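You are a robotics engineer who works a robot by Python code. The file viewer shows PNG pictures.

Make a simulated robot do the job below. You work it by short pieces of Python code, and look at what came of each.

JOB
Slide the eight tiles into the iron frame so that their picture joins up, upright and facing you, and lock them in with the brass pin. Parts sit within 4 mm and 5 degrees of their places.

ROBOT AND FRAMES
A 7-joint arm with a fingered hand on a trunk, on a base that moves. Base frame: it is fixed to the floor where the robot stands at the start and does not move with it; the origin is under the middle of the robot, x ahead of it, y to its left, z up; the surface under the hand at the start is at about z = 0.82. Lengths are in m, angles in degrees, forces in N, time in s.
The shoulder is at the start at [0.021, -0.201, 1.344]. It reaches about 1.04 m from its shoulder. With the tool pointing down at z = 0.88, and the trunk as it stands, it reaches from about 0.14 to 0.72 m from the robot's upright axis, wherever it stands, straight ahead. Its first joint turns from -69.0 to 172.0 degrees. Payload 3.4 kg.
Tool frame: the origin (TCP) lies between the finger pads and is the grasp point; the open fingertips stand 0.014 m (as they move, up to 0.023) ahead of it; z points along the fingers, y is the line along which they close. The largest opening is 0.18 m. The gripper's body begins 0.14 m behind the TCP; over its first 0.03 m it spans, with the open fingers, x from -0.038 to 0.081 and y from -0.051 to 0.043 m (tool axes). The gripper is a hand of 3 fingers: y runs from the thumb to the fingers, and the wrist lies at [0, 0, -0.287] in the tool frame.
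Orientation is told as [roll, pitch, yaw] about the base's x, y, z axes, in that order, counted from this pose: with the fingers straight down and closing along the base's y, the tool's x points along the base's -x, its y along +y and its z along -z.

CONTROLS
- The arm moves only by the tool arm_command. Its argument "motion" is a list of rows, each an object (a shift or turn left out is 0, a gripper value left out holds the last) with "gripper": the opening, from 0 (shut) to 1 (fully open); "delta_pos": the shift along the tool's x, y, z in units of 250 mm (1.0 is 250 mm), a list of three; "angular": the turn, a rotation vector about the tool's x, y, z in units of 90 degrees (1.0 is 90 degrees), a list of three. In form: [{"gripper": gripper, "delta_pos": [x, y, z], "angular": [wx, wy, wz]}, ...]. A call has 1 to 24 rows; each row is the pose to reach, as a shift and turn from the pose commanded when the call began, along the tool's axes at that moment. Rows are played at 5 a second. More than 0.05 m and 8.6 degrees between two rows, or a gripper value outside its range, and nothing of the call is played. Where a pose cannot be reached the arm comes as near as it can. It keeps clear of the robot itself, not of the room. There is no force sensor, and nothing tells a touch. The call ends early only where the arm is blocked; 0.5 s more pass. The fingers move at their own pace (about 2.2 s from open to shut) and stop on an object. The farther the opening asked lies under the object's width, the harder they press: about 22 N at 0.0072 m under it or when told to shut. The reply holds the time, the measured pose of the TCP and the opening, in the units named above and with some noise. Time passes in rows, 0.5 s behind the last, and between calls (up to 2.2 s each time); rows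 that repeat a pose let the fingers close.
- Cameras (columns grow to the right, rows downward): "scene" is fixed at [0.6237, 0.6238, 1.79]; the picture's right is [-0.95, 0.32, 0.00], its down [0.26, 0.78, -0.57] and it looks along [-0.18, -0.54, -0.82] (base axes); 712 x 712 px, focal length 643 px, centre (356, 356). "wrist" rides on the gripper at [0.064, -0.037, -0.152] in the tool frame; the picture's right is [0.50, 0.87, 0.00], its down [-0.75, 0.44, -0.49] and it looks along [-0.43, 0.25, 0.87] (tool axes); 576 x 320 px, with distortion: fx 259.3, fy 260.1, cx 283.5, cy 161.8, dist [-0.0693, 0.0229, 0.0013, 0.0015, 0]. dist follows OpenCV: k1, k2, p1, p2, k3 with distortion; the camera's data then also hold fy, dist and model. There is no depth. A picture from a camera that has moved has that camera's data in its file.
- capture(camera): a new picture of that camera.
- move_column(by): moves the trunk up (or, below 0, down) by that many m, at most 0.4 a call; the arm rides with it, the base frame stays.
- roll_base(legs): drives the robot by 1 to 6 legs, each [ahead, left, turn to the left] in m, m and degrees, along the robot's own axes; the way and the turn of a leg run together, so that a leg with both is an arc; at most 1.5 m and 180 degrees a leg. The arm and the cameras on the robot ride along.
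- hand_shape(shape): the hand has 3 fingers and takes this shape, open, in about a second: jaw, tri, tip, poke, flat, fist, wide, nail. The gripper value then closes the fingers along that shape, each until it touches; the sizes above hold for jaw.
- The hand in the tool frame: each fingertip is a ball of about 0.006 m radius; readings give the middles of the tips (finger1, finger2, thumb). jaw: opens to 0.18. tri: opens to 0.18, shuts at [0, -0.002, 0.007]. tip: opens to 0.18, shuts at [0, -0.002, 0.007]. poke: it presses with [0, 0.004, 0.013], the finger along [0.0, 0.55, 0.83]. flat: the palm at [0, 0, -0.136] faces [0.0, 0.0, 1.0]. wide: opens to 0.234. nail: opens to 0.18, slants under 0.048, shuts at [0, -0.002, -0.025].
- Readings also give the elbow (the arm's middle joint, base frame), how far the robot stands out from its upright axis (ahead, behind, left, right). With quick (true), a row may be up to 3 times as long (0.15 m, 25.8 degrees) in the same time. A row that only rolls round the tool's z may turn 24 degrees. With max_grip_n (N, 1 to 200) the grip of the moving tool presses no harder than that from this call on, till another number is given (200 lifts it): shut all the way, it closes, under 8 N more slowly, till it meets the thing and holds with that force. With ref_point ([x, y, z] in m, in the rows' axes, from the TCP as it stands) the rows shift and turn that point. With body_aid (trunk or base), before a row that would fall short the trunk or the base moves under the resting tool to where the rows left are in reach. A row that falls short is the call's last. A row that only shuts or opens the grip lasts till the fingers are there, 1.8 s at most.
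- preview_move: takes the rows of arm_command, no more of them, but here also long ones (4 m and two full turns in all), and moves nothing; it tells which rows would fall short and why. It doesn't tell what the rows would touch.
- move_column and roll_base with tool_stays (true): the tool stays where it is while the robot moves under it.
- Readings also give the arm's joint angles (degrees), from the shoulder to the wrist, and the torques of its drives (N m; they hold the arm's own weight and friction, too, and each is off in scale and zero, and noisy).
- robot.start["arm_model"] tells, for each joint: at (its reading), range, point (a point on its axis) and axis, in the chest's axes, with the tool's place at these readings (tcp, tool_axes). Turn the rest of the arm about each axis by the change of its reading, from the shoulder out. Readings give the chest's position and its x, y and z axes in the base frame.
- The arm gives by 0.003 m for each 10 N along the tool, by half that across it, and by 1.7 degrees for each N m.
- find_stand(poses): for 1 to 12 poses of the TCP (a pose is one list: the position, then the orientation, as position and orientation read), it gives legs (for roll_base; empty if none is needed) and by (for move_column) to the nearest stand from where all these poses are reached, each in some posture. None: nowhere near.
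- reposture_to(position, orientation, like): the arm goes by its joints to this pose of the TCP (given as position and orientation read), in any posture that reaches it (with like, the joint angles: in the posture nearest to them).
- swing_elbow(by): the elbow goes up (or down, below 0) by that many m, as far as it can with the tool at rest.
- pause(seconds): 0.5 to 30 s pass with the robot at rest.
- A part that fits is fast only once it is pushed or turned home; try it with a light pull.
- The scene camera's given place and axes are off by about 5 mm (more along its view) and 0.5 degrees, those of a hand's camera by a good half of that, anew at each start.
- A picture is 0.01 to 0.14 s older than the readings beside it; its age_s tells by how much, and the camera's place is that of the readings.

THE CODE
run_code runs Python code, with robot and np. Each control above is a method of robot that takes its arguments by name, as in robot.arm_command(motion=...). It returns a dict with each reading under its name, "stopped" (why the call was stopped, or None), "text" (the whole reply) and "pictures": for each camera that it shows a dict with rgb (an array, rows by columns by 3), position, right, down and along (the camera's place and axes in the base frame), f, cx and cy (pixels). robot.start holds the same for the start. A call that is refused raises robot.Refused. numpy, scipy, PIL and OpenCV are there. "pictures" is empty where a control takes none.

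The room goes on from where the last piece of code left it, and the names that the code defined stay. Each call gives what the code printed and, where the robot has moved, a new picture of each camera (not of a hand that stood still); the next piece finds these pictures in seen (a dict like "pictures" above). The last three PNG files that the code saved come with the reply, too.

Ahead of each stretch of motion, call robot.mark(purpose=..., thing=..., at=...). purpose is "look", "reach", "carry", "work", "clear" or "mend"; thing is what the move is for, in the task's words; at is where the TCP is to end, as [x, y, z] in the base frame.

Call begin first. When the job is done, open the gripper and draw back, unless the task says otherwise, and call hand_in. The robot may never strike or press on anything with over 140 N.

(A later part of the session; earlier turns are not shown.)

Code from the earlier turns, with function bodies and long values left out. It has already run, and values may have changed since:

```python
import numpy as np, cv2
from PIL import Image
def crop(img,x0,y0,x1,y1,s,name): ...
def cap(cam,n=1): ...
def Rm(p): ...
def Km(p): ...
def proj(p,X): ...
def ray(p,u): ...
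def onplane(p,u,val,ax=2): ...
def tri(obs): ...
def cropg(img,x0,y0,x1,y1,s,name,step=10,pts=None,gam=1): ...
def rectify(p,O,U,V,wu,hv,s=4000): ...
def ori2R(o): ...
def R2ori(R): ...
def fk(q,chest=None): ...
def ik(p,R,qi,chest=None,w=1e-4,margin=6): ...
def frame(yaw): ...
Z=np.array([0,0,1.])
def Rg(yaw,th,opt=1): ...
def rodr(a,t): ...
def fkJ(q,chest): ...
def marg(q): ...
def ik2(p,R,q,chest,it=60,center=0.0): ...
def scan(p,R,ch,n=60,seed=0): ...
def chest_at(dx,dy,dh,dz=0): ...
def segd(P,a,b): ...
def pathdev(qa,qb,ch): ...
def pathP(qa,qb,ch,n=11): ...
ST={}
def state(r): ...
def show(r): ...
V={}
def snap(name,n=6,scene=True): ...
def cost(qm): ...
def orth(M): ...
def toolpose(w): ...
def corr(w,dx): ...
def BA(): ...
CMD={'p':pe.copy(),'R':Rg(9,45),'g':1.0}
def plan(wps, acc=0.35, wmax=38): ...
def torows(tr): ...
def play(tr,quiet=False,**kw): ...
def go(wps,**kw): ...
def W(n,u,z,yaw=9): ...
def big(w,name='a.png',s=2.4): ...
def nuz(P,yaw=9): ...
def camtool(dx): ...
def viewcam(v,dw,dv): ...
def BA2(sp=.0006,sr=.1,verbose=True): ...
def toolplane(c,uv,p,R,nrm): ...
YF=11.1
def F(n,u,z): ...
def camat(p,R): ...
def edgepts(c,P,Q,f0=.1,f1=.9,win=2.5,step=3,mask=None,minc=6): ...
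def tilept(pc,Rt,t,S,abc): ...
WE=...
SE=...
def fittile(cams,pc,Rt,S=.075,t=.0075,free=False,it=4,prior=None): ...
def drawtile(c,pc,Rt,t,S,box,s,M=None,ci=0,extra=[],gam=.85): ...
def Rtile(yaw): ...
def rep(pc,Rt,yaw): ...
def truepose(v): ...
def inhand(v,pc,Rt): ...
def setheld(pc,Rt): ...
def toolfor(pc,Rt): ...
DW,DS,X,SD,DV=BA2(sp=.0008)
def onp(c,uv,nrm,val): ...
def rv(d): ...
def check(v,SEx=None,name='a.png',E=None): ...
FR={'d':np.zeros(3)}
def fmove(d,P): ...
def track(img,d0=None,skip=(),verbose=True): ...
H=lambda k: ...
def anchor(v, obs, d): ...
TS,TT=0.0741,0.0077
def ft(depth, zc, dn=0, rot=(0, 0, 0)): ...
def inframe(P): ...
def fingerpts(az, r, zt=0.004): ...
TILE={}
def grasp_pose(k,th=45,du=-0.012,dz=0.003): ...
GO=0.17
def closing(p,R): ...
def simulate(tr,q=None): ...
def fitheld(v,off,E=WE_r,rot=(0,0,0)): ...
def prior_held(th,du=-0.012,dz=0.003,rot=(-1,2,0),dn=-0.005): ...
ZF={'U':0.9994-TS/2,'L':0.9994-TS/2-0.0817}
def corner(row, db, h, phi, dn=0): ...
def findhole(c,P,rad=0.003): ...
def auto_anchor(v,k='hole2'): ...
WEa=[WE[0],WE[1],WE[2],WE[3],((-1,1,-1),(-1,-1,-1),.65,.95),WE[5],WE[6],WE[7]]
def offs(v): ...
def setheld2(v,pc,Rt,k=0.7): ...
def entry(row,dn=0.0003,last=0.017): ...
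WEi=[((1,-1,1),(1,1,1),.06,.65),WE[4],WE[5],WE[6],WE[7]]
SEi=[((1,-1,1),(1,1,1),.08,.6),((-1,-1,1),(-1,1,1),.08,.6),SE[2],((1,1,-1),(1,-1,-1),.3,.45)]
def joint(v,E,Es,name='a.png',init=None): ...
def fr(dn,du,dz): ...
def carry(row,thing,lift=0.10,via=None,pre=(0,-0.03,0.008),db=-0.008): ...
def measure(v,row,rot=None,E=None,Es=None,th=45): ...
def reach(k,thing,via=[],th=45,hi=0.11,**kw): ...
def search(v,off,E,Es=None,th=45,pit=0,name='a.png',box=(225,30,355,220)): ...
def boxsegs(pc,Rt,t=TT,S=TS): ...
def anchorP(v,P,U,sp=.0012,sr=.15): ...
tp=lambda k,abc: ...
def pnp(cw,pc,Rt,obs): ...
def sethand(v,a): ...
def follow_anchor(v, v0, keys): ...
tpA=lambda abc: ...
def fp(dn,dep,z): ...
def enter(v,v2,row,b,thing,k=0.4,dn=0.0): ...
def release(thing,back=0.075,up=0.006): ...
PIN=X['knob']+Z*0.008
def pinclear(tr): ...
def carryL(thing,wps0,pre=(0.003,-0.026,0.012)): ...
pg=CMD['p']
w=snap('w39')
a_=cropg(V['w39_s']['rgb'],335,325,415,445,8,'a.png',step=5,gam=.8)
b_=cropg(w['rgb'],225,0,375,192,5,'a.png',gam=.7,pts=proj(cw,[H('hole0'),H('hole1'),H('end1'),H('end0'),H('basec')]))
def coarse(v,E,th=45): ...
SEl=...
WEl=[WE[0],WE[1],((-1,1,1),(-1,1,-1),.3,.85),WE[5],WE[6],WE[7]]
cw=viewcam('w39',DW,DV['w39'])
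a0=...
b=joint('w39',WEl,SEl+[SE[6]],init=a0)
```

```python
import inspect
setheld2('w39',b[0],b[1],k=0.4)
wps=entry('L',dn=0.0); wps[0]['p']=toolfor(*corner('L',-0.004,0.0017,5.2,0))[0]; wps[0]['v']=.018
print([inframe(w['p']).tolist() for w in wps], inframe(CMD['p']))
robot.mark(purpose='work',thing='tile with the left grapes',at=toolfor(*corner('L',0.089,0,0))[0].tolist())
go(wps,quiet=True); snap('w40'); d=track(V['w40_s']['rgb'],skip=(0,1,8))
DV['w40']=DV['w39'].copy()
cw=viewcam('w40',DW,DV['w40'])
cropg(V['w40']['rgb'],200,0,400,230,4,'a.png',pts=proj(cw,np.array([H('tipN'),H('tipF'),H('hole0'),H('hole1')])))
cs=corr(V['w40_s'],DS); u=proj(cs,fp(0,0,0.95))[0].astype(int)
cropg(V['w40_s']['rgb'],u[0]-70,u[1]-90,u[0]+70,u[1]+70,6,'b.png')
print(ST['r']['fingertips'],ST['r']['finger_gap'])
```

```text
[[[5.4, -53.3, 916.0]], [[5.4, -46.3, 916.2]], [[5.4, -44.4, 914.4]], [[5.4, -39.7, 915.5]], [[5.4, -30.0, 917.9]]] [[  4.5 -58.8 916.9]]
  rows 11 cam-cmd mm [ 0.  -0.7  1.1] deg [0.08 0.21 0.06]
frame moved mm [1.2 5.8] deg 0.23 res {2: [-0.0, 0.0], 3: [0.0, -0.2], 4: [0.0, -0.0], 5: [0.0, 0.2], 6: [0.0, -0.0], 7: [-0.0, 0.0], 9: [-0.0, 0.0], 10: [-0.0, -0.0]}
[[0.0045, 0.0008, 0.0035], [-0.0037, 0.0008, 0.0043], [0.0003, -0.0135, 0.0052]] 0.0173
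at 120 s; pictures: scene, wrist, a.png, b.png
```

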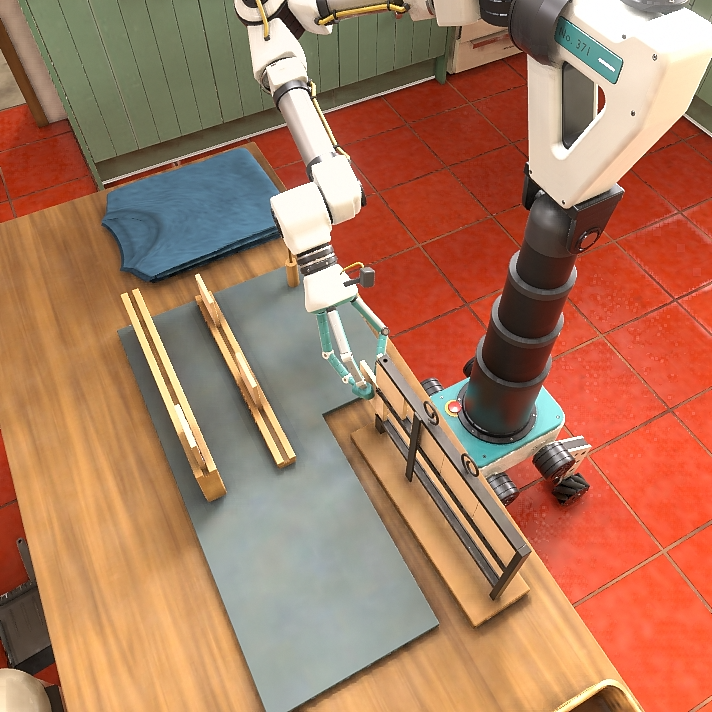

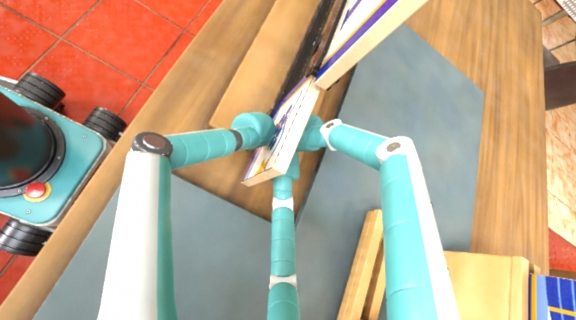

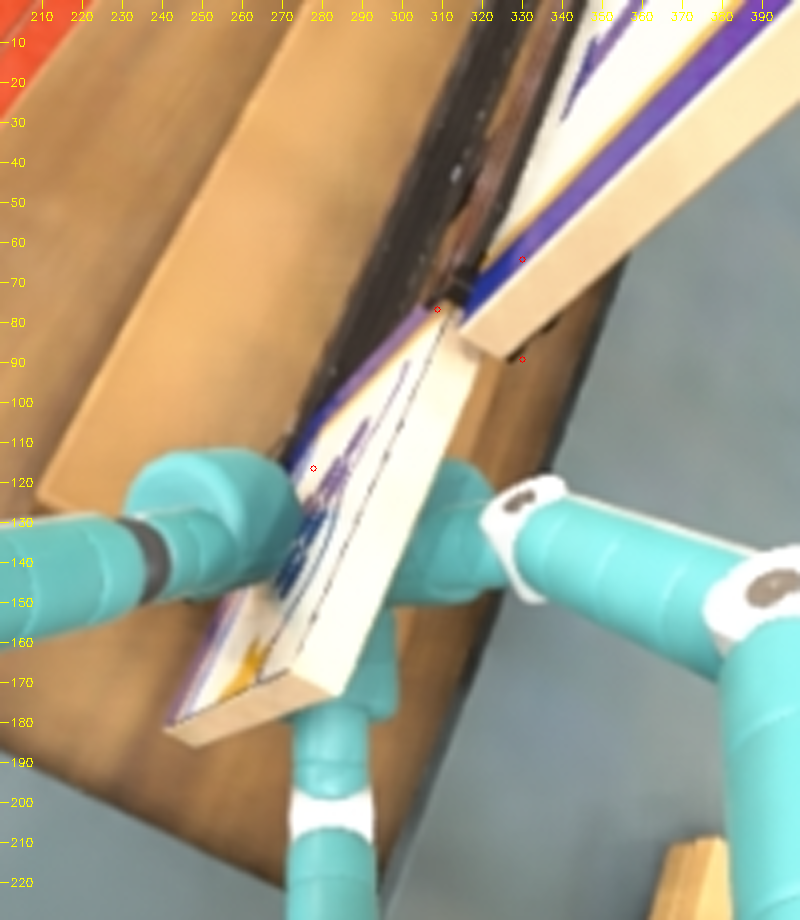

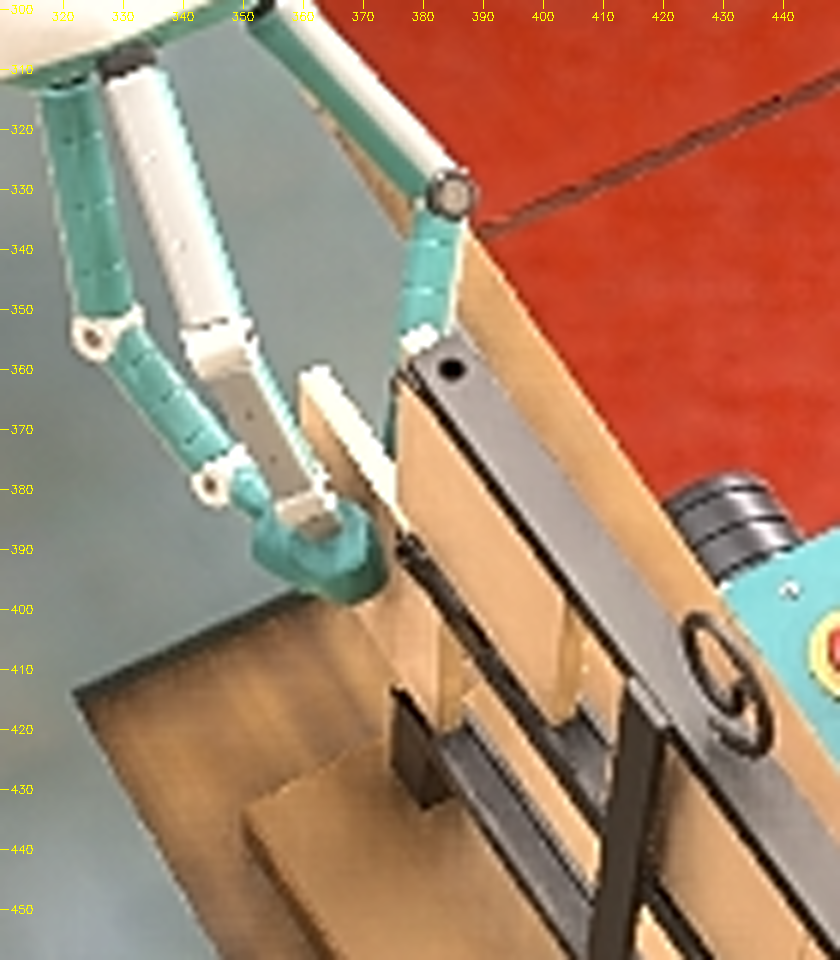

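```python
print(WEi,SEi)
WEli=[((1,-1,1),(1,1,1),0.06,0.7),((-1,-1,1),(-1,1,1),0.06,0.7),((-1,-1,-1),(1,-1,-1),0.3,0.7),((1,-1,-1),(1,-1,1),0.06,0.94),((-1,-1,1),(1,-1,1),0.25,0.75)]
SEli=[((1,-1,1),(1,1,1),0.08,0.7),((-1,-1,1),(-1,1,1),0.08,0.5),((-1,-1,1),(1,-1,1),0.35,0.65),((1,1,1),(1,1,-1),0.25,0.85),((1,1,-1),(1,-1,-1),0.3,0.45)]
bb=joint('w40',[WEli[i] for i in (0,2,3,4)],SEli)
```

```text
[((1, -1, 1), (1, 1, 1), 0.06, 0.65), ((-1, 1, -1), (-1, -1, -1), 0.78, 0.95), ((-1, -1, -1), (1, -1, -1), 0.3, 0.7), ((1, -1, -1), (1, -1, 1), 0.06, 0.94), ((-1, -1, 1), (1, -1, 1), 0.25, 0.75)] [((1, -1, 1), (1, 1, 1), 0.08, 0.6), ((-1, -1, 1), (-1, 1, 1), 0.08, 0.6), ((-1, -1, 1), (1, -1, 1), 0.35, 0.65), ((1, 1, -1), (1, -1, -1), 0.3, 0.45)]
w40 wrist (array([-7.2,  8.9,  0.1]), array([ 0.17,  1.75, -1.36])) 0.13 
   joint (array([-5.9,  9.5, -3.1]), array([-0.12,  1.58, -2.16])) rot [ 2.73  0.27 -2.11] 0.2 [-0.01  0.05]
   (dn,depth,z) lead top/bot, centre [[-0.4, 13.6, 953.4], [-0.6, 17.1, 879.4], [-1.9, -21.6, 914.7]] tool-cmd (array([-1.5, -1.2, -0.4]), array([0.03, 0.17, 0.05]))
at 120 s; pictures: a.png
```

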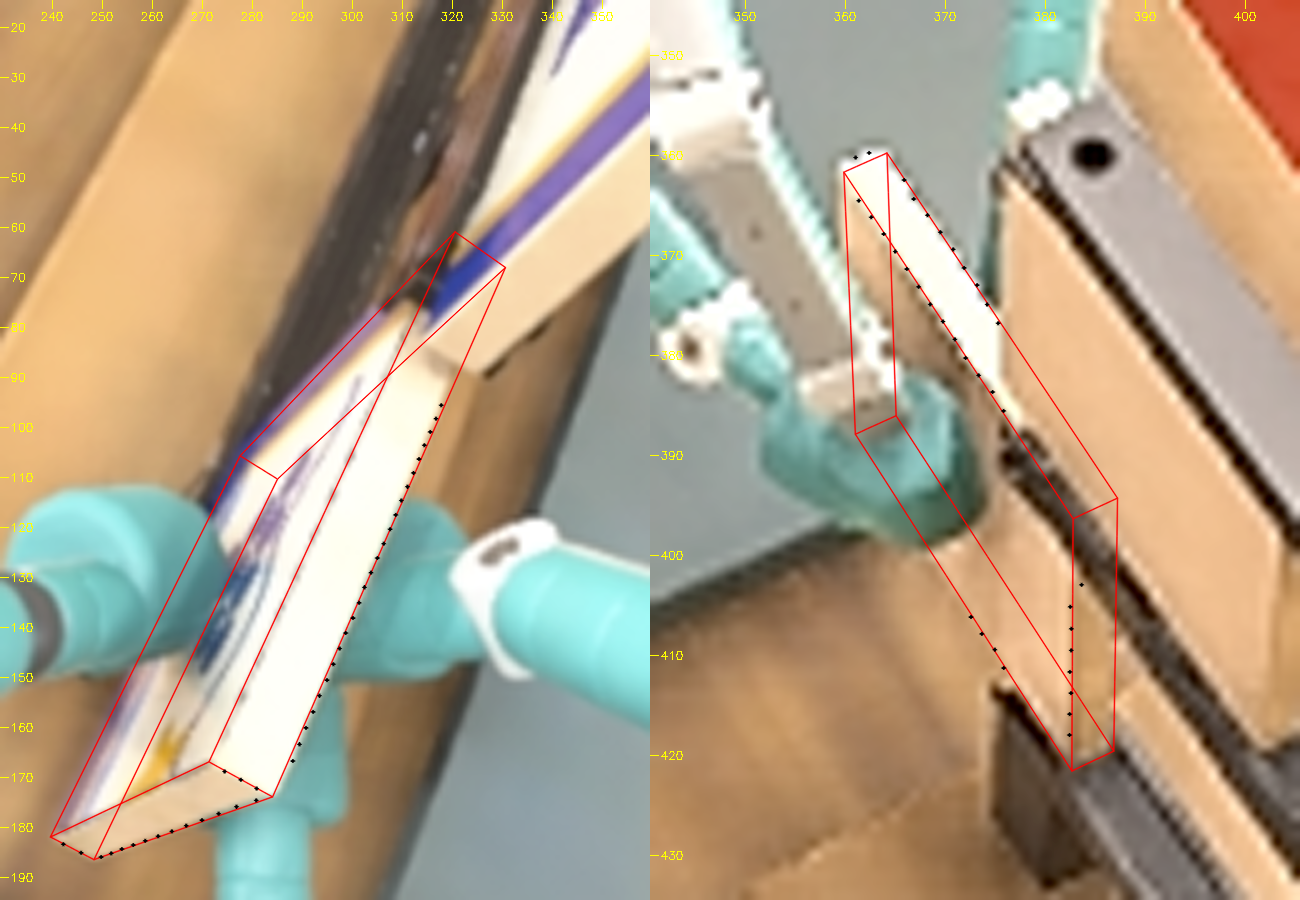

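```python
wps=[]
for db,h,phi,v in [(0.03,0.0005,0.1,.04),(0.089,0.0005,0,.06)]:
    p,R=toolfor(*corner('L',db,h,phi,0.001)); wps.append(dict(p=p,R=R,v=v))
go(wps,quiet=True); snap('w41'); d=track(V['w41_s']['rgb'],skip=(0,1,8))
print(inframe(CMD['p']),ST['r']['fingertips'],ST['r']['finger_gap'])
cs=corr(V['w41_s'],DS); u=proj(cs,fp(0,0,0.95))[0].astype(int)
cropg(V['w41_s']['rgb'],u[0]-70,u[1]-90,u[0]+70,u[1]+70,6,'b.png')
```

```text
rows 8 cam-cmd mm [1.7 0.3 2.1] deg [ 0.4   0.17 -0.02]
frame moved mm [1.2 5.8] deg 0.21 res {2: [0.2, 0.2], 3: [-0.0, -0.1], 4: [-0.0, -0.1], 5: [-0.0, 0.1], 6: [-0.0, -0.1], 7: [0.0, 0.0], 9: [0.0, 0.2], 10: [-0.0, 0.0]}
[[  6.4  43.  919.1]] [[0.0045, 0.0008, 0.0035], [-0.0037, 0.0008, 0.0043], [0.0003, -0.0135, 0.0052]] 0.0171
at 122 s; pictures: scene, wrist, b.png
```

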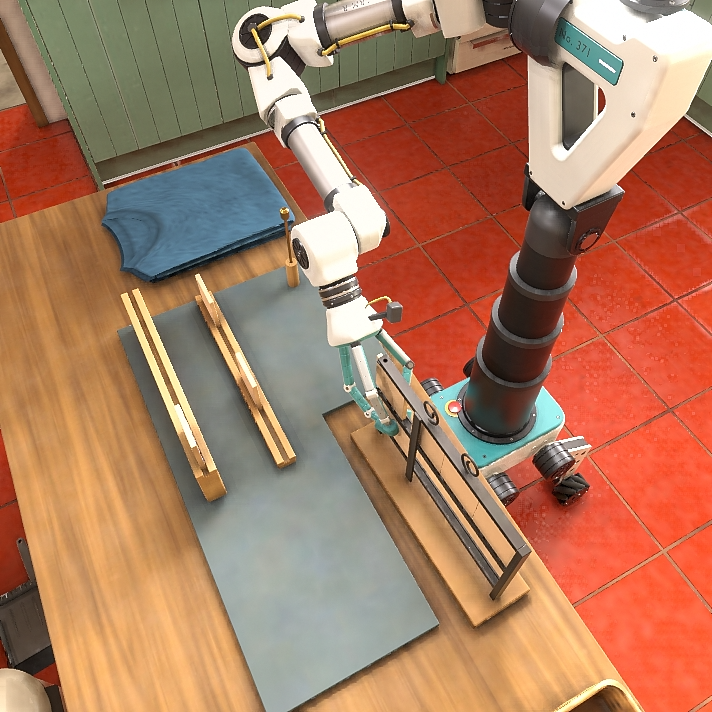

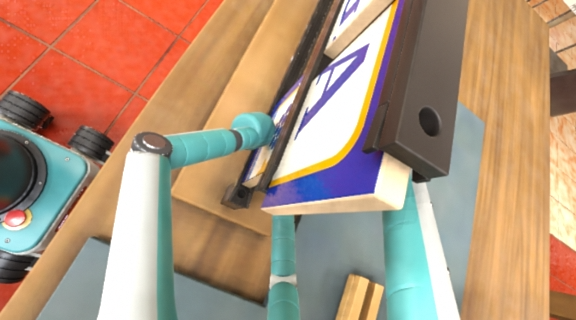

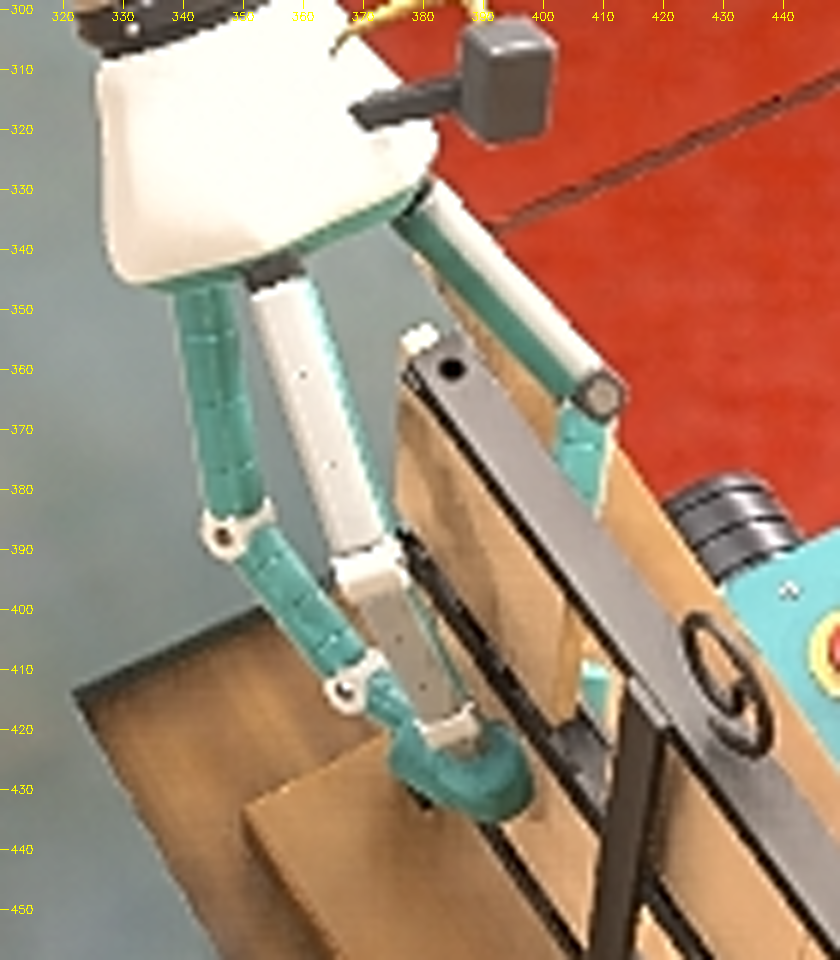

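```python
p=CMD['p'].copy(); R=CMD['R']
robot.mark(purpose='clear',thing='tile with the left grapes',at=fp(0.005,-0.028,0.93).tolist())
r=play([(p,R,0.17)],quiet=True); print('gap',r['finger_gap']); assert r['finger_gap']>0.028
Rm=Rg(YF+FR['d'][2],45)
zc=ZF['U']+TS/2-0.006
tr=plan([dict(p=fp(0.005,-0.040,0.925),g=0.17,v=.12,r=.03),dict(p=fp(-0.003,-0.044,zc),R=Rm,g=0.0,v=.14,r=.02),dict(p=fp(-0.003,-0.026,zc),v=.06),dict(p=fp(-0.003,-0.008,zc),v=.035)])
for t in tr: print(inframe(t[0]),round(t[2],2))
k=next(i for i,t in enumerate(tr) if inframe(t[0])[0][1]<-25)
print(k, robot.preview_move(motion=torows(tr[:24]))['text'])
```

```text
rows 1 cam-cmd mm [ 1.9 -0.1  1.7] deg [ 0.4   0.17 -0.02]
gap 0.0311
[[  6.3  36.  919.6]] 0.17
[[  6.   15.8 921.1]] 0.17
[[  5.5  -8.1 922.7]] 0.17
[[  4.5 -30.5 929.7]] 0.17
[[  1.7 -41.6 953.1]] 0.1
[[ -1.3 -43.  978.8]] 0.04
[[ -2.9 -38.8 992.2]] 0.0
[[ -3.  -27.4 993.4]] 0.0
[[ -3.  -20.2 993.4]] 0.0
[[ -3.  -13.2 993.4]] 0.0
[[ -3.   -8.  993.4]] 0.0
3 every row is in reach
fingertips at the last pose, as now bent (base frame): [[0.434, 0.161, 1.002], [0.439, 0.135, 0.975], [0.404, 0.142, 0.989]]
at 124 s; pictures: scene, wrist
```

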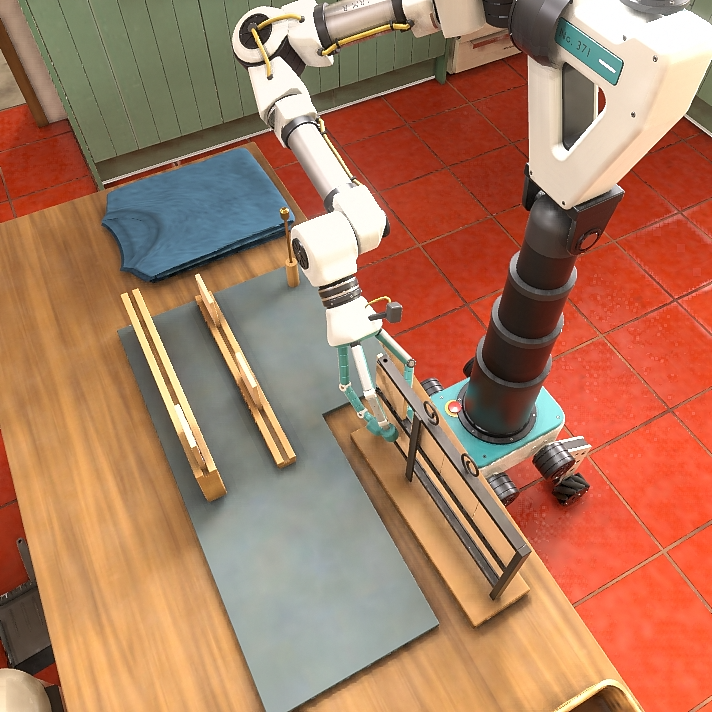

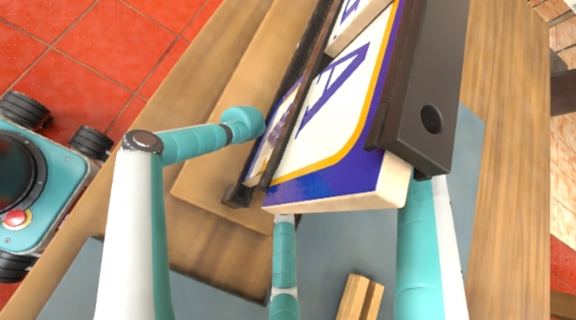

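```python
go([dict(p=fp(0.005,-0.036,0.926),g=0.17,v=.12)],quiet=True)
robot.mark(purpose='mend',thing='last upper tile (A), dragged out on release',at=fp(-0.003,0.0,zc).tolist())
go([dict(p=fp(-0.003,-0.043,zc),R=Rm,g=0.0,v=.14,r=.02),dict(p=fp(-0.003,-0.026,zc),v=.06),dict(p=fp(-0.003,-0.008,zc),v=.035)],quiet=True)
snap('w42'); d=track(V['w42_s']['rgb'],skip=(0,1,8))
print(inframe(CMD['p']),ST['r']['fingertips'],ST['r']['finger_gap'])
cs=corr(V['w42_s'],DS); u=proj(cs,fp(0,0,0.97))[0].astype(int)
cropg(V['w42_s']['rgb'],u[0]-50,u[1]-60,u[0]+70,u[1]+70,7,'b.png')
cropg(V['w42']['rgb'],200,0,400,230,4,'a.png')
```

```text
rows 6 cam-cmd mm [ 0.4 -1.9 -0.6] deg [0.17 0.26 0.03]
  rows 8 cam-cmd mm [-0.6  0.2 -1.5] deg [-0.03  0.14 -0.19]
Traceback (most recent call last):
  File "code83", line 4, in <module>
    snap('w42'); d=track(V['w42_s']['rgb'],skip=(0,1,8))
                   ~~~~~^^^^^^^^^^^^^^^^^^^^^^^^^^^^^^^^
  File "code33", line 19, in track
    up=proj(cs0,fmove(d,PX[i]))[0]; k=6; Wn=7 if it==0 else 2
       ~~~~^^^^^^^^^^^^^^^^^^^^
  File "code2", line 15, in proj
    X=np.atleast_2d(np.array(X,float)); c=(X-p['position'])@Rm(p).T
                                                            ~~^^^
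TypeError: 'numpy.ndarray' object is not callable
at 128 s; pictures: scene, wrist
```

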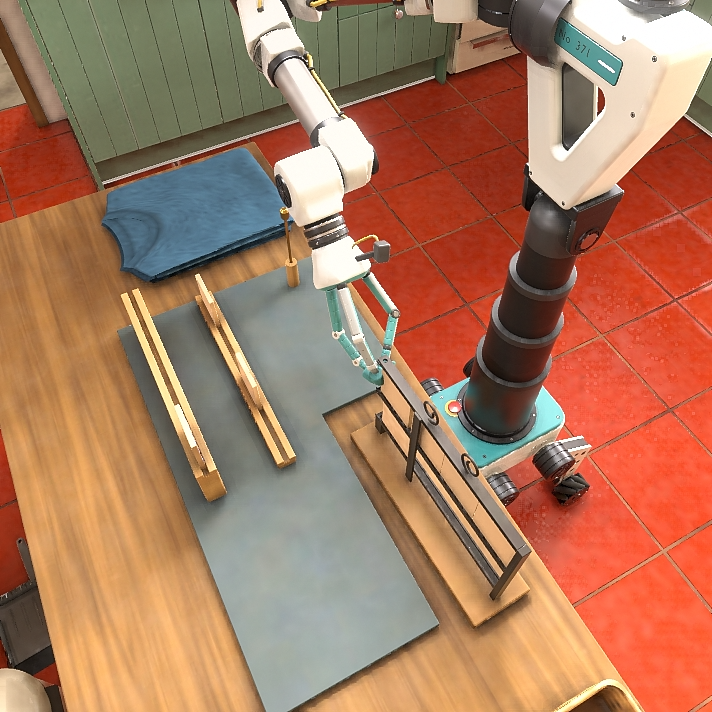

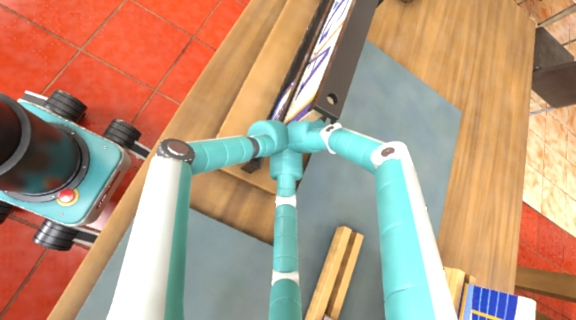

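```python
Rpush=Rm.copy()
def Rm(p): return np.array([p['right'],p['down'],p['along']])
d=track(V['w42_s']['rgb'],skip=(0,1,8))
print(inframe(CMD['p']),ST['r']['fingertips'],ST['r']['finger_gap'])
auto_anchor('w42','hole2'); print(offs('w42'))
cs=corr(V['w42_s'],DS); cw=viewcam('w42',DW,DV['w42']); u=proj(cs,fp(0,0,0.97))[0].astype(int)
pts=np.array([fp(s*TT/2,dep,z) for s in (-1,1) for dep in (0.0144,0.0885) for z in (ZF['U']+0.005,ZF['U']+TS-0.005)])
cropg(V['w42_s']['rgb'],u[0]-40,u[1]-50,u[0]+60,u[1]+60,9,'b.png',pts=proj(cs,pts))
cropg(V['w42']['rgb'],240,0,380,190,6,'a.png',pts=proj(cw,pts))
```

```text
frame moved mm [1.2 5.8] deg 0.21 res {2: [0.1, 0.2], 3: [-0.0, -0.2], 4: [-0.0, -0.0], 5: [-0.0, 0.1], 6: [-0.0, -0.0], 7: [-0.0, -0.0], 9: [-0.0, -0.0], 10: [-0.0, -0.0]}
[[ -3.   -8.  993.4]] [[0.0029, 0.0038, 0.0076], [-0.004, 0.0046, 0.0068], [0.0007, -0.0019, 0.0062]] 0.0
hole [331.6  98.5] 6.69
w42 anchor [ 0.8 -0.5 -0.2] [0.  0.1]
(array([ 0.4, -0.8,  1.5]), array([ 0.11,  0.16, -0.16]))
at 128 s; pictures: b.png, a.png
```

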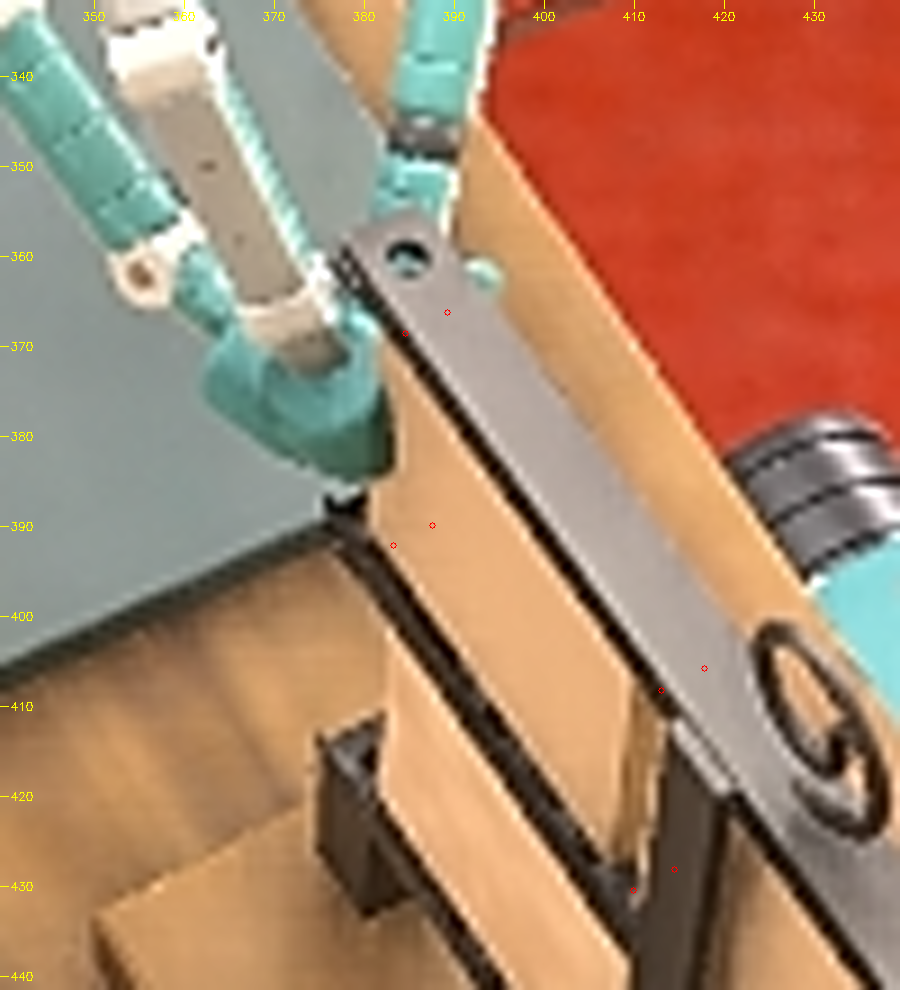

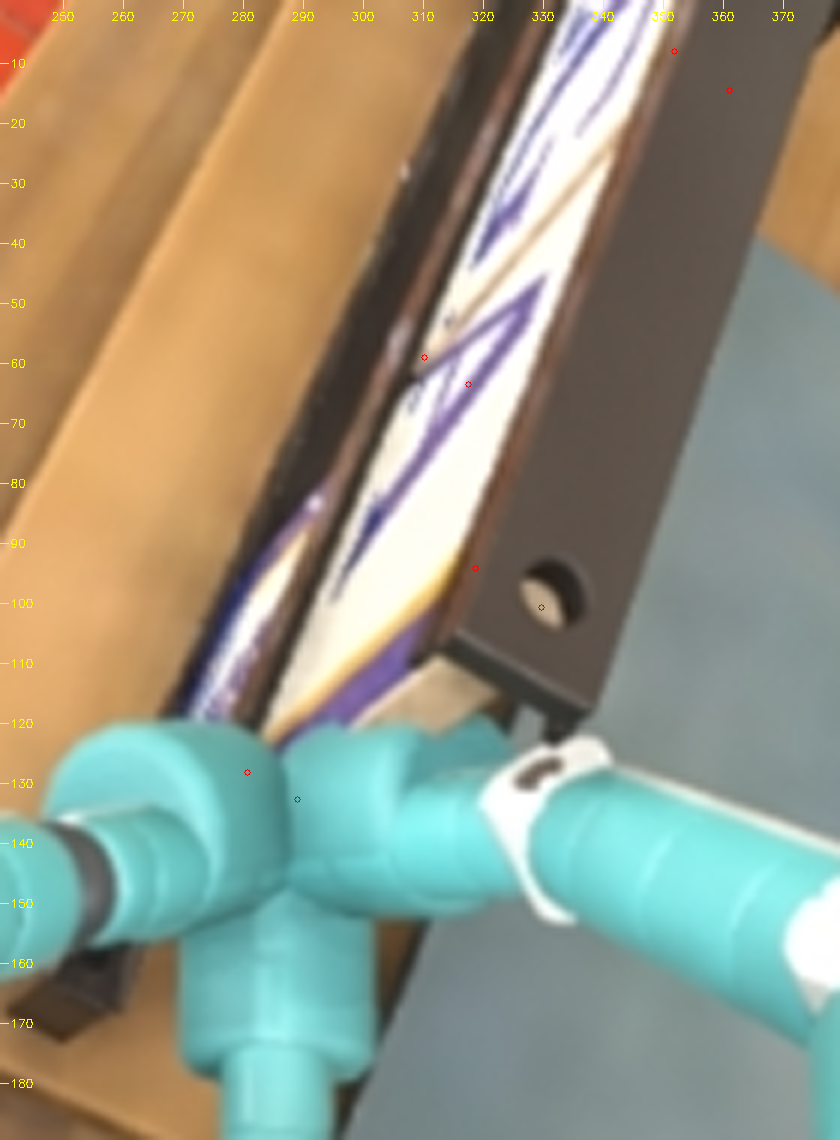

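```python
go([dict(p=fp(-0.003,0.0008,zc),v=.018)],quiet=True)
snap('w43'); d=track(V['w43_s']['rgb'],skip=(0,1,8))
print(inframe(CMD['p']),ST['r']['fingertips'],ST['r']['finger_gap'])
auto_anchor('w43','hole2'); print(offs('w43'))
cs=corr(V['w43_s'],DS); cw=viewcam('w43',DW,DV['w43']); u=proj(cs,fp(0,0,0.97))[0].astype(int)
cropg(V['w43_s']['rgb'],u[0]-40,u[1]-50,u[0]+60,u[1]+60,9,'b.png',pts=proj(cs,pts))
cropg(V['w43']['rgb'],240,0,380,190,6,'a.png',pts=proj(cw,pts))
```

```text
rows 3 cam-cmd mm [ 0.3 -1.8  0.6] deg [-0.03  0.14 -0.19]
frame moved mm [1.2 5.8] deg 0.22 res {2: [0.1, 0.2], 3: [-0.0, -0.2], 4: [-0.0, -0.0], 5: [-0.0, 0.1], 6: [-0.0, -0.0], 7: [-0.0, -0.0], 9: [-0.0, -0.0], 10: [-0.0, -0.0]}
[[-3.000e+00  8.000e-01  9.934e+02]] [[0.0029, 0.0038, 0.0076], [-0.0039, 0.0032, 0.0066], [0.0007, -0.0019, 0.0062]] 0.0
hole [327.4 110.7] 5.04
w43 anchor [ 0.7 -0.3 -0.1] [0.  0.1]
(array([ 0.7, -1. ,  0.3]), array([ 0.01,  0.18, -0.18]))
at 129 s; pictures: scene, wrist, b.png, a.png
```

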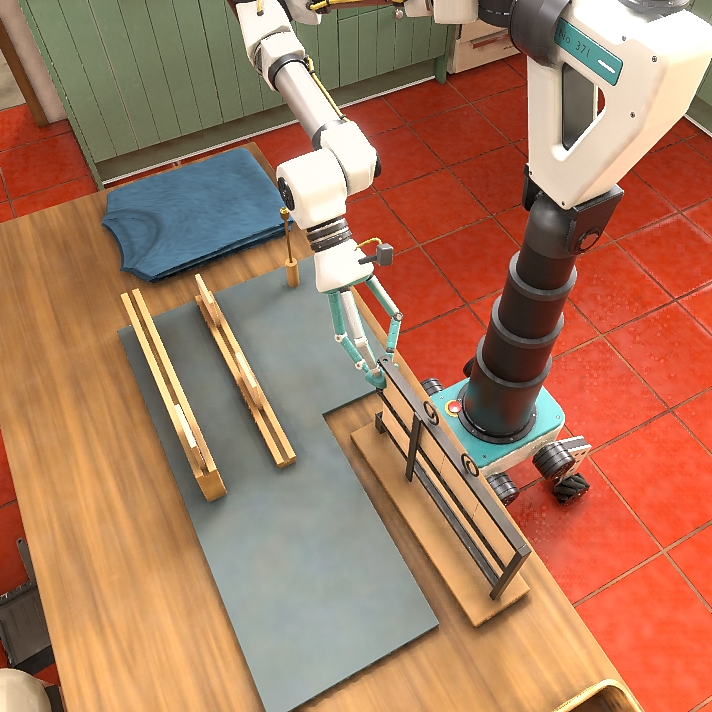

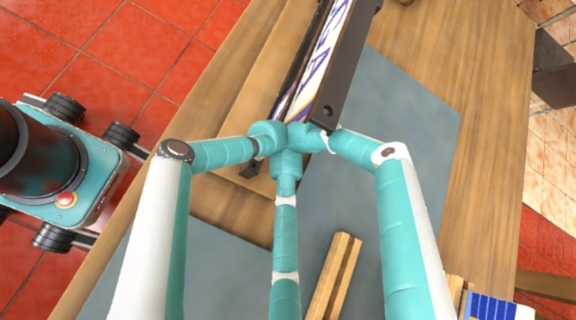

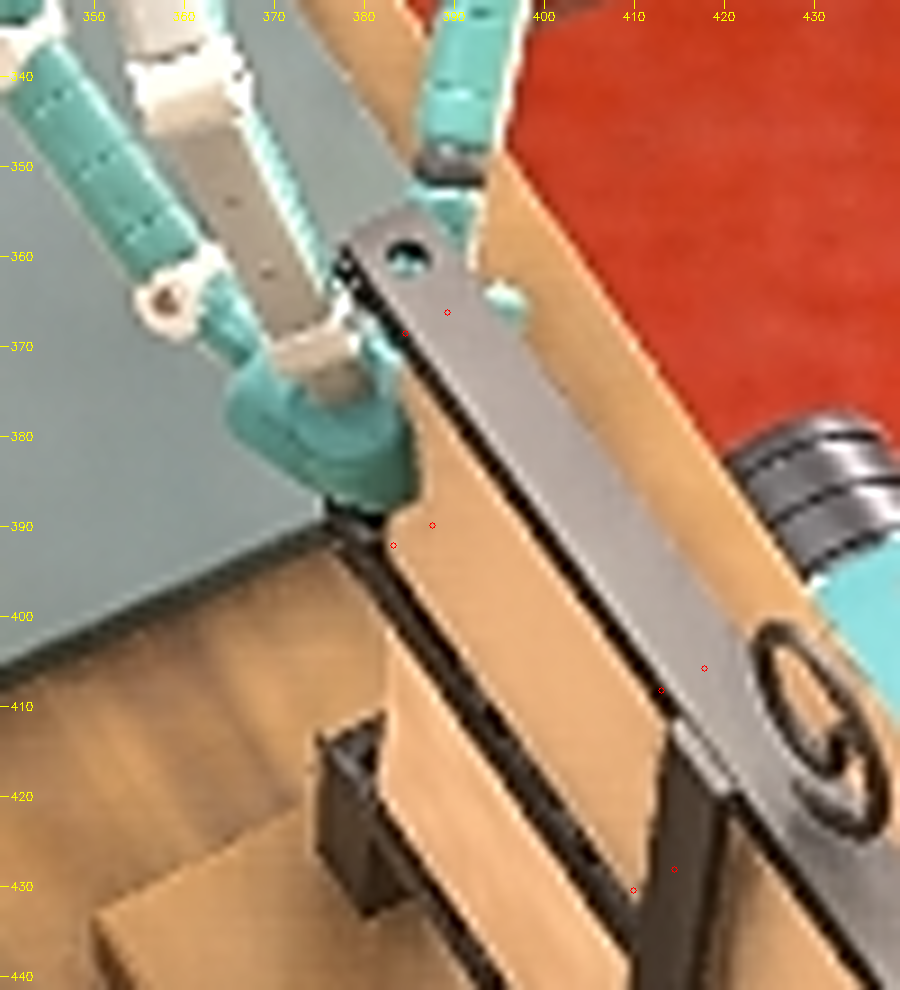

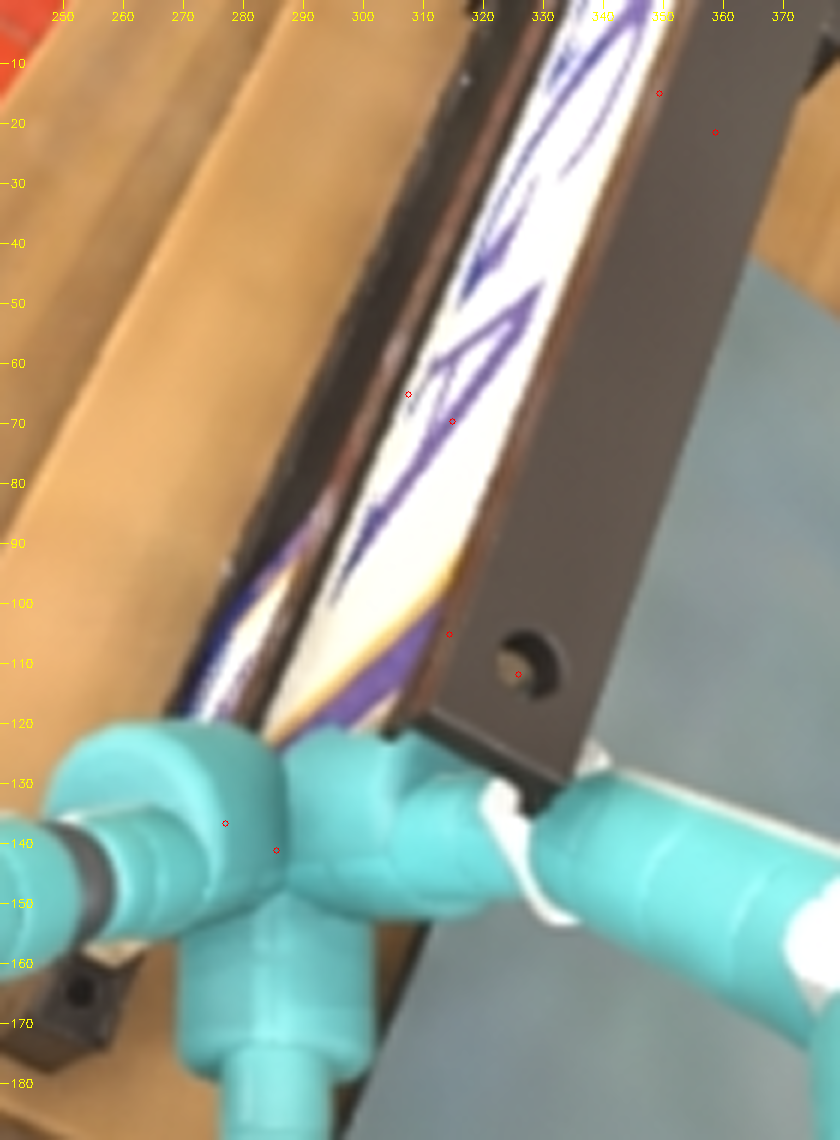

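```python
def reach2(k,thing,via=[],th=45,hi=0.11,dn=0.0,dry=False,**kw):
    pg,Rp=grasp_pose(k,th,**kw); pg=pg+W(dn,0,0); s=np.sign(th)
    tr=plan(via+[dict(p=pg+W(0,-0.04*s,hi),R=Rp,g=0.19,v=.22,r=.03),dict(p=pg+W(0,-0.006*s,0.016),v=.11),dict(p=pg,g=GO,v=.05)])
    c=pinclear(tr); print('rows',len(tr),'pin',c)
    t=robot.preview_move(motion=torows(tr[:24]))['text']
    if dry:
        for (p_,R_,g_),(q,e,_) in zip(tr,simulate(tr)): print(nuz(p_)[0].round(3),round(np.degrees(np.arctan2(R_[:,2]@frame(9)[1],-R_[2,2]))),round(g_,2),np.round(q))
        print(t); return
    if not t.startswith('every row is in reach'): print(t); raise RuntimeError('preview')
    robot.mark(purpose='reach',thing=thing,at=pg.tolist())
    return play(tr)
via=[dict(p=fp(-0.002,-0.045,zc+0.008),g=0.0,v=.12,r=.025),dict(p=W(0.53,-0.09,1.02),R=Rg(9,8),g=0.15,v=.22,r=.05)]
reach2('F1','tile with the barrel\'s left half',via,th=-45,du=0.003,dz=0.011,dn=-0.0005,dry=True)
```

```text
rows 23 pin [0.204 0.211 0.205]
[0.443 0.075 0.994] 45 0.0 [  82.   46. -107.  132.   72.  -32.   87.]
[0.444 0.056 0.998] 45 0.0 [  83.   48. -108.  133.   75.  -32.   83.]
[0.449 0.035 1.001] 45 0.0 [  85.   51. -108.  133.   81.  -32.   78.]
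[0.458 0.016 1.004] 39 0.02 [  89.   51. -108.  133.   83.  -38.   79.]
[ 0.475 -0.008  1.008] 32 0.05 [  93.   50. -108.  132.   86.  -45.   80.]
[ 0.491 -0.032  1.012] 25 0.08 [  97.   48. -109.  130.   89.  -52.   80.]
[ 0.508 -0.057  1.015] 18 0.11 [ 100.   45. -109.  127.   91.  -59.   80.]
[ 0.524 -0.082  1.017] 10 0.14 [ 102.   43. -110.  124.   92.  -65.   80.]
[ 0.538 -0.102  1.017] 3 0.15 [ 104.   39. -112.  121.   93.  -70.   80.]
[ 0.549 -0.121  1.016] -4 0.16 [ 105.   35. -114.  118.   93.  -75.   81.]
[ 0.561 -0.139  1.013] -11 0.16 [ 106.   31. -116.  115.   93.  -80.   81.]
[ 0.572 -0.158  1.01 ] -19 0.17 [ 106.   27. -118.  111.   93.  -84.   81.]
[ 0.584 -0.176  1.008] -26 0.18 [ 105.   24. -121.  107.   92.  -88.   80.]
[ 0.596 -0.194  1.005] -33 0.18 [ 104.   20. -124.  103.   91.  -92.   80.]
[ 0.605 -0.211  1.001] -40 0.19 [ 103.   16. -126.   99.   90.  -96.   79.]
[ 0.61  -0.22   0.995] -45 0.19 [ 102.   13. -129.   96.   90.  -98.   79.]
[ 0.614 -0.232  0.978] -45 0.19 [ 100.   14. -130.   95.   88.  -96.   79.]
[ 0.614 -0.239  0.959] -45 0.19 [  98.   14. -131.   94.   87.  -95.   79.]
[ 0.614 -0.246  0.939] -45 0.19 [  97.   14. -132.   93.   85.  -93.   79.]
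[ 0.614 -0.254  0.919] -45 0.19 [  95.   14. -133.   92.   84.  -92.   79.]
[ 0.614 -0.258  0.906] -45 0.19 [  94.   14. -134.   91.   83.  -91.   79.]
[ 0.614 -0.262  0.897] -45 0.18 [  93.   14. -134.   90.   82.  -90.   79.]
[ 0.614 -0.264  0.891] -45 0.17 [  92.   14. -135.   90.   82.  -90.   79.]
every row is in reach
fingertips at the last pose, as now bent (base frame): [[0.652, -0.167, 0.884], [0.652, -0.172, 0.889], [0.646, -0.169, 0.887]]
at 129 s; pictures: scene, wrist
```

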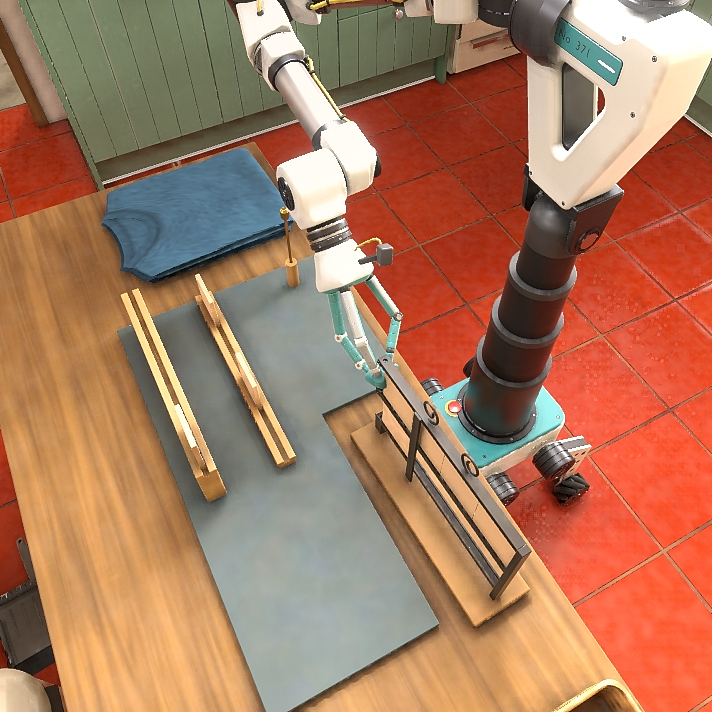

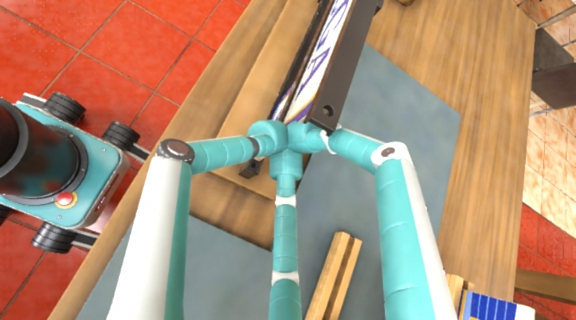

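```python
r=reach2('F1','tile with the barrel\'s left half',via,th=-45,du=0.003,dz=0.011,dn=-0.0005)
snap('w44'); print(r['fingertips'],r['finger_gap'],r['joint angles'])
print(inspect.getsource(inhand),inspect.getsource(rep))
cw=viewcam('w44',DW,np.zeros(6)); t=TILE['F1']
im=drawtile(cw,W(*t),Rtile(9),TS,TT,(200,30,380,260),4)
Image.fromarray(im).save('a.png')
```

```text
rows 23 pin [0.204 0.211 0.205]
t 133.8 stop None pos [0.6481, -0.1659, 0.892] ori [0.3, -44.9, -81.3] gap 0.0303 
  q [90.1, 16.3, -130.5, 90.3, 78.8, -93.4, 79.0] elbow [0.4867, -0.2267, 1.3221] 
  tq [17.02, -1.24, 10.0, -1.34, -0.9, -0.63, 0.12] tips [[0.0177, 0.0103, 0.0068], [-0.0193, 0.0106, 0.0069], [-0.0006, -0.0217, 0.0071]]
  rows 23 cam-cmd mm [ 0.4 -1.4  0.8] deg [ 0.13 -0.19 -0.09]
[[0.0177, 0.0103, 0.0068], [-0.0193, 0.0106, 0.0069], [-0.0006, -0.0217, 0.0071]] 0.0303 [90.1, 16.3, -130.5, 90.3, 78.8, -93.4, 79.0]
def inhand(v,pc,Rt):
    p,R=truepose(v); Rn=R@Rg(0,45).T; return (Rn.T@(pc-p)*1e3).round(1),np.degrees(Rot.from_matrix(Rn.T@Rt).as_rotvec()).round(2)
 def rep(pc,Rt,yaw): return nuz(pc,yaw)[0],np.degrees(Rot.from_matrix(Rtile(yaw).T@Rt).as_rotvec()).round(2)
at 134 s; pictures: scene, wrist, tmp.png, a.png
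```

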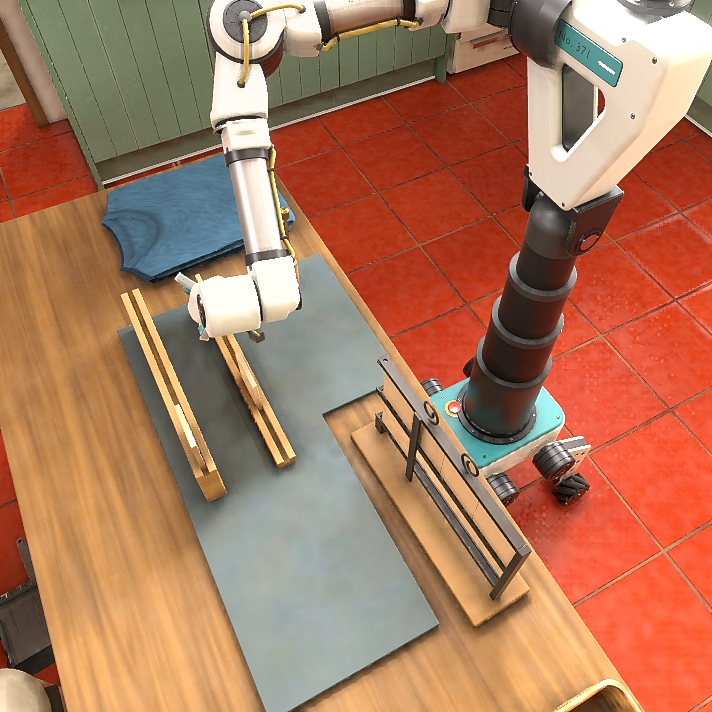

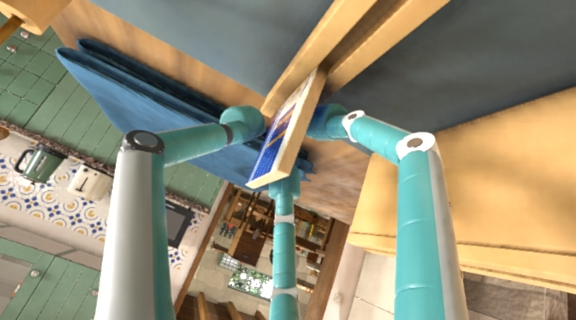

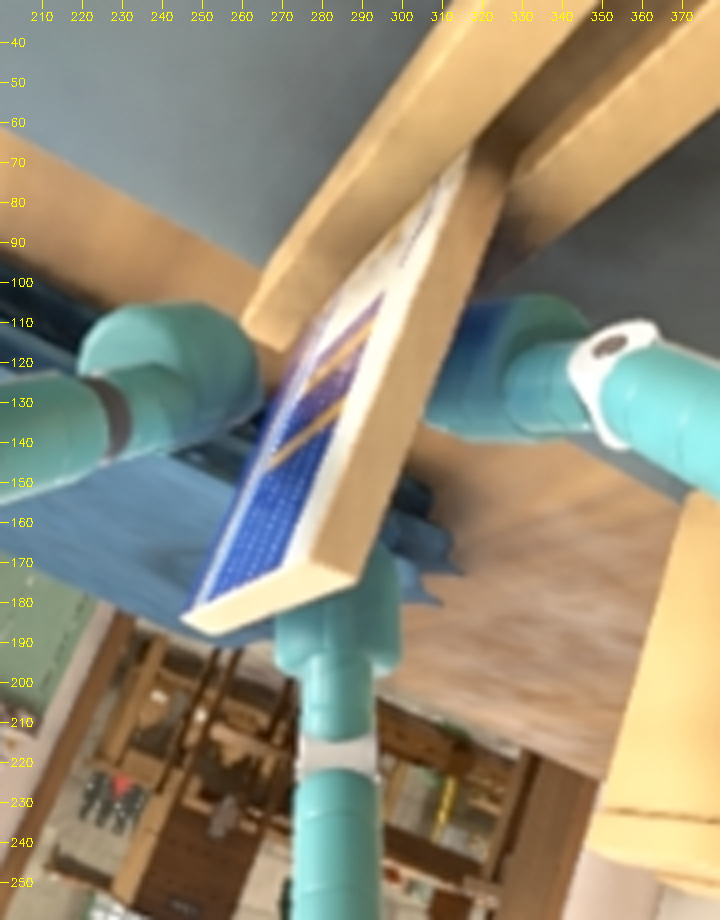

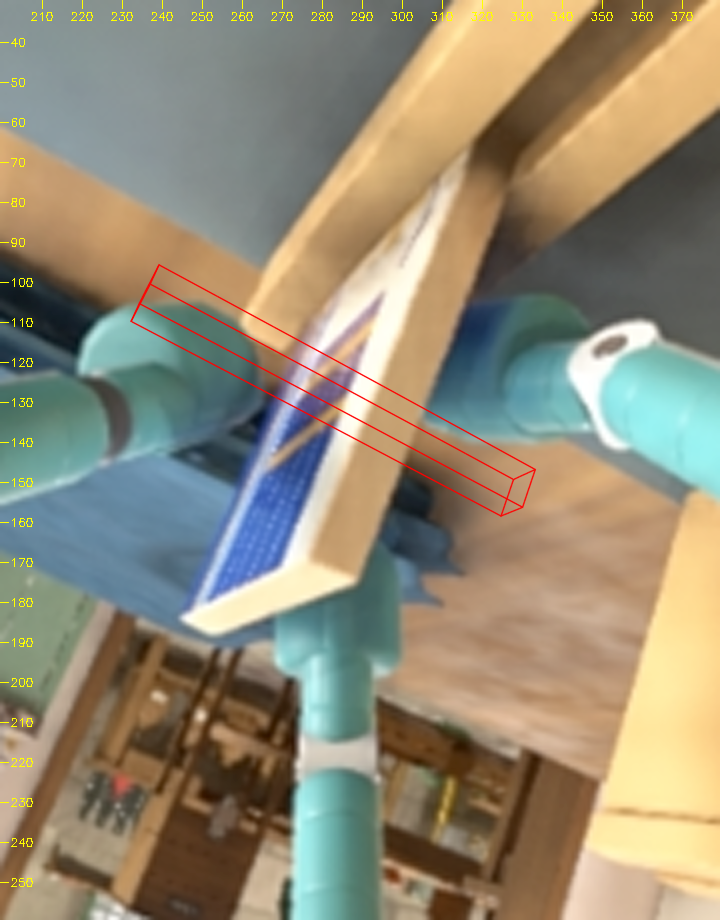

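```python
DV['w44']=np.zeros(6)
E44=[((1,-1,1),(1,1,1),0.06,0.8),((-1,-1,-1),(1,-1,-1),0.3,0.7),((1,-1,-1),(1,-1,1),0.06,0.94),((-1,-1,1),(1,-1,1),0.25,0.75),((-1,-1,1),(-1,-1,-1),0.1,0.9)]
a=search('w44',np.array([-0.0037,0.010,-0.003]),E44)
```

```text
w44 wrist (array([-5.5,  8.4,  2.1]), array([-0.  ,  0.08,  0.29])) 0.11
   world (array([ 0.6088, -0.2635,  0.8845]), array([-8.989e+01,  2.000e-01, -4.000e-02]))
at 134 s; pictures: a.png
```

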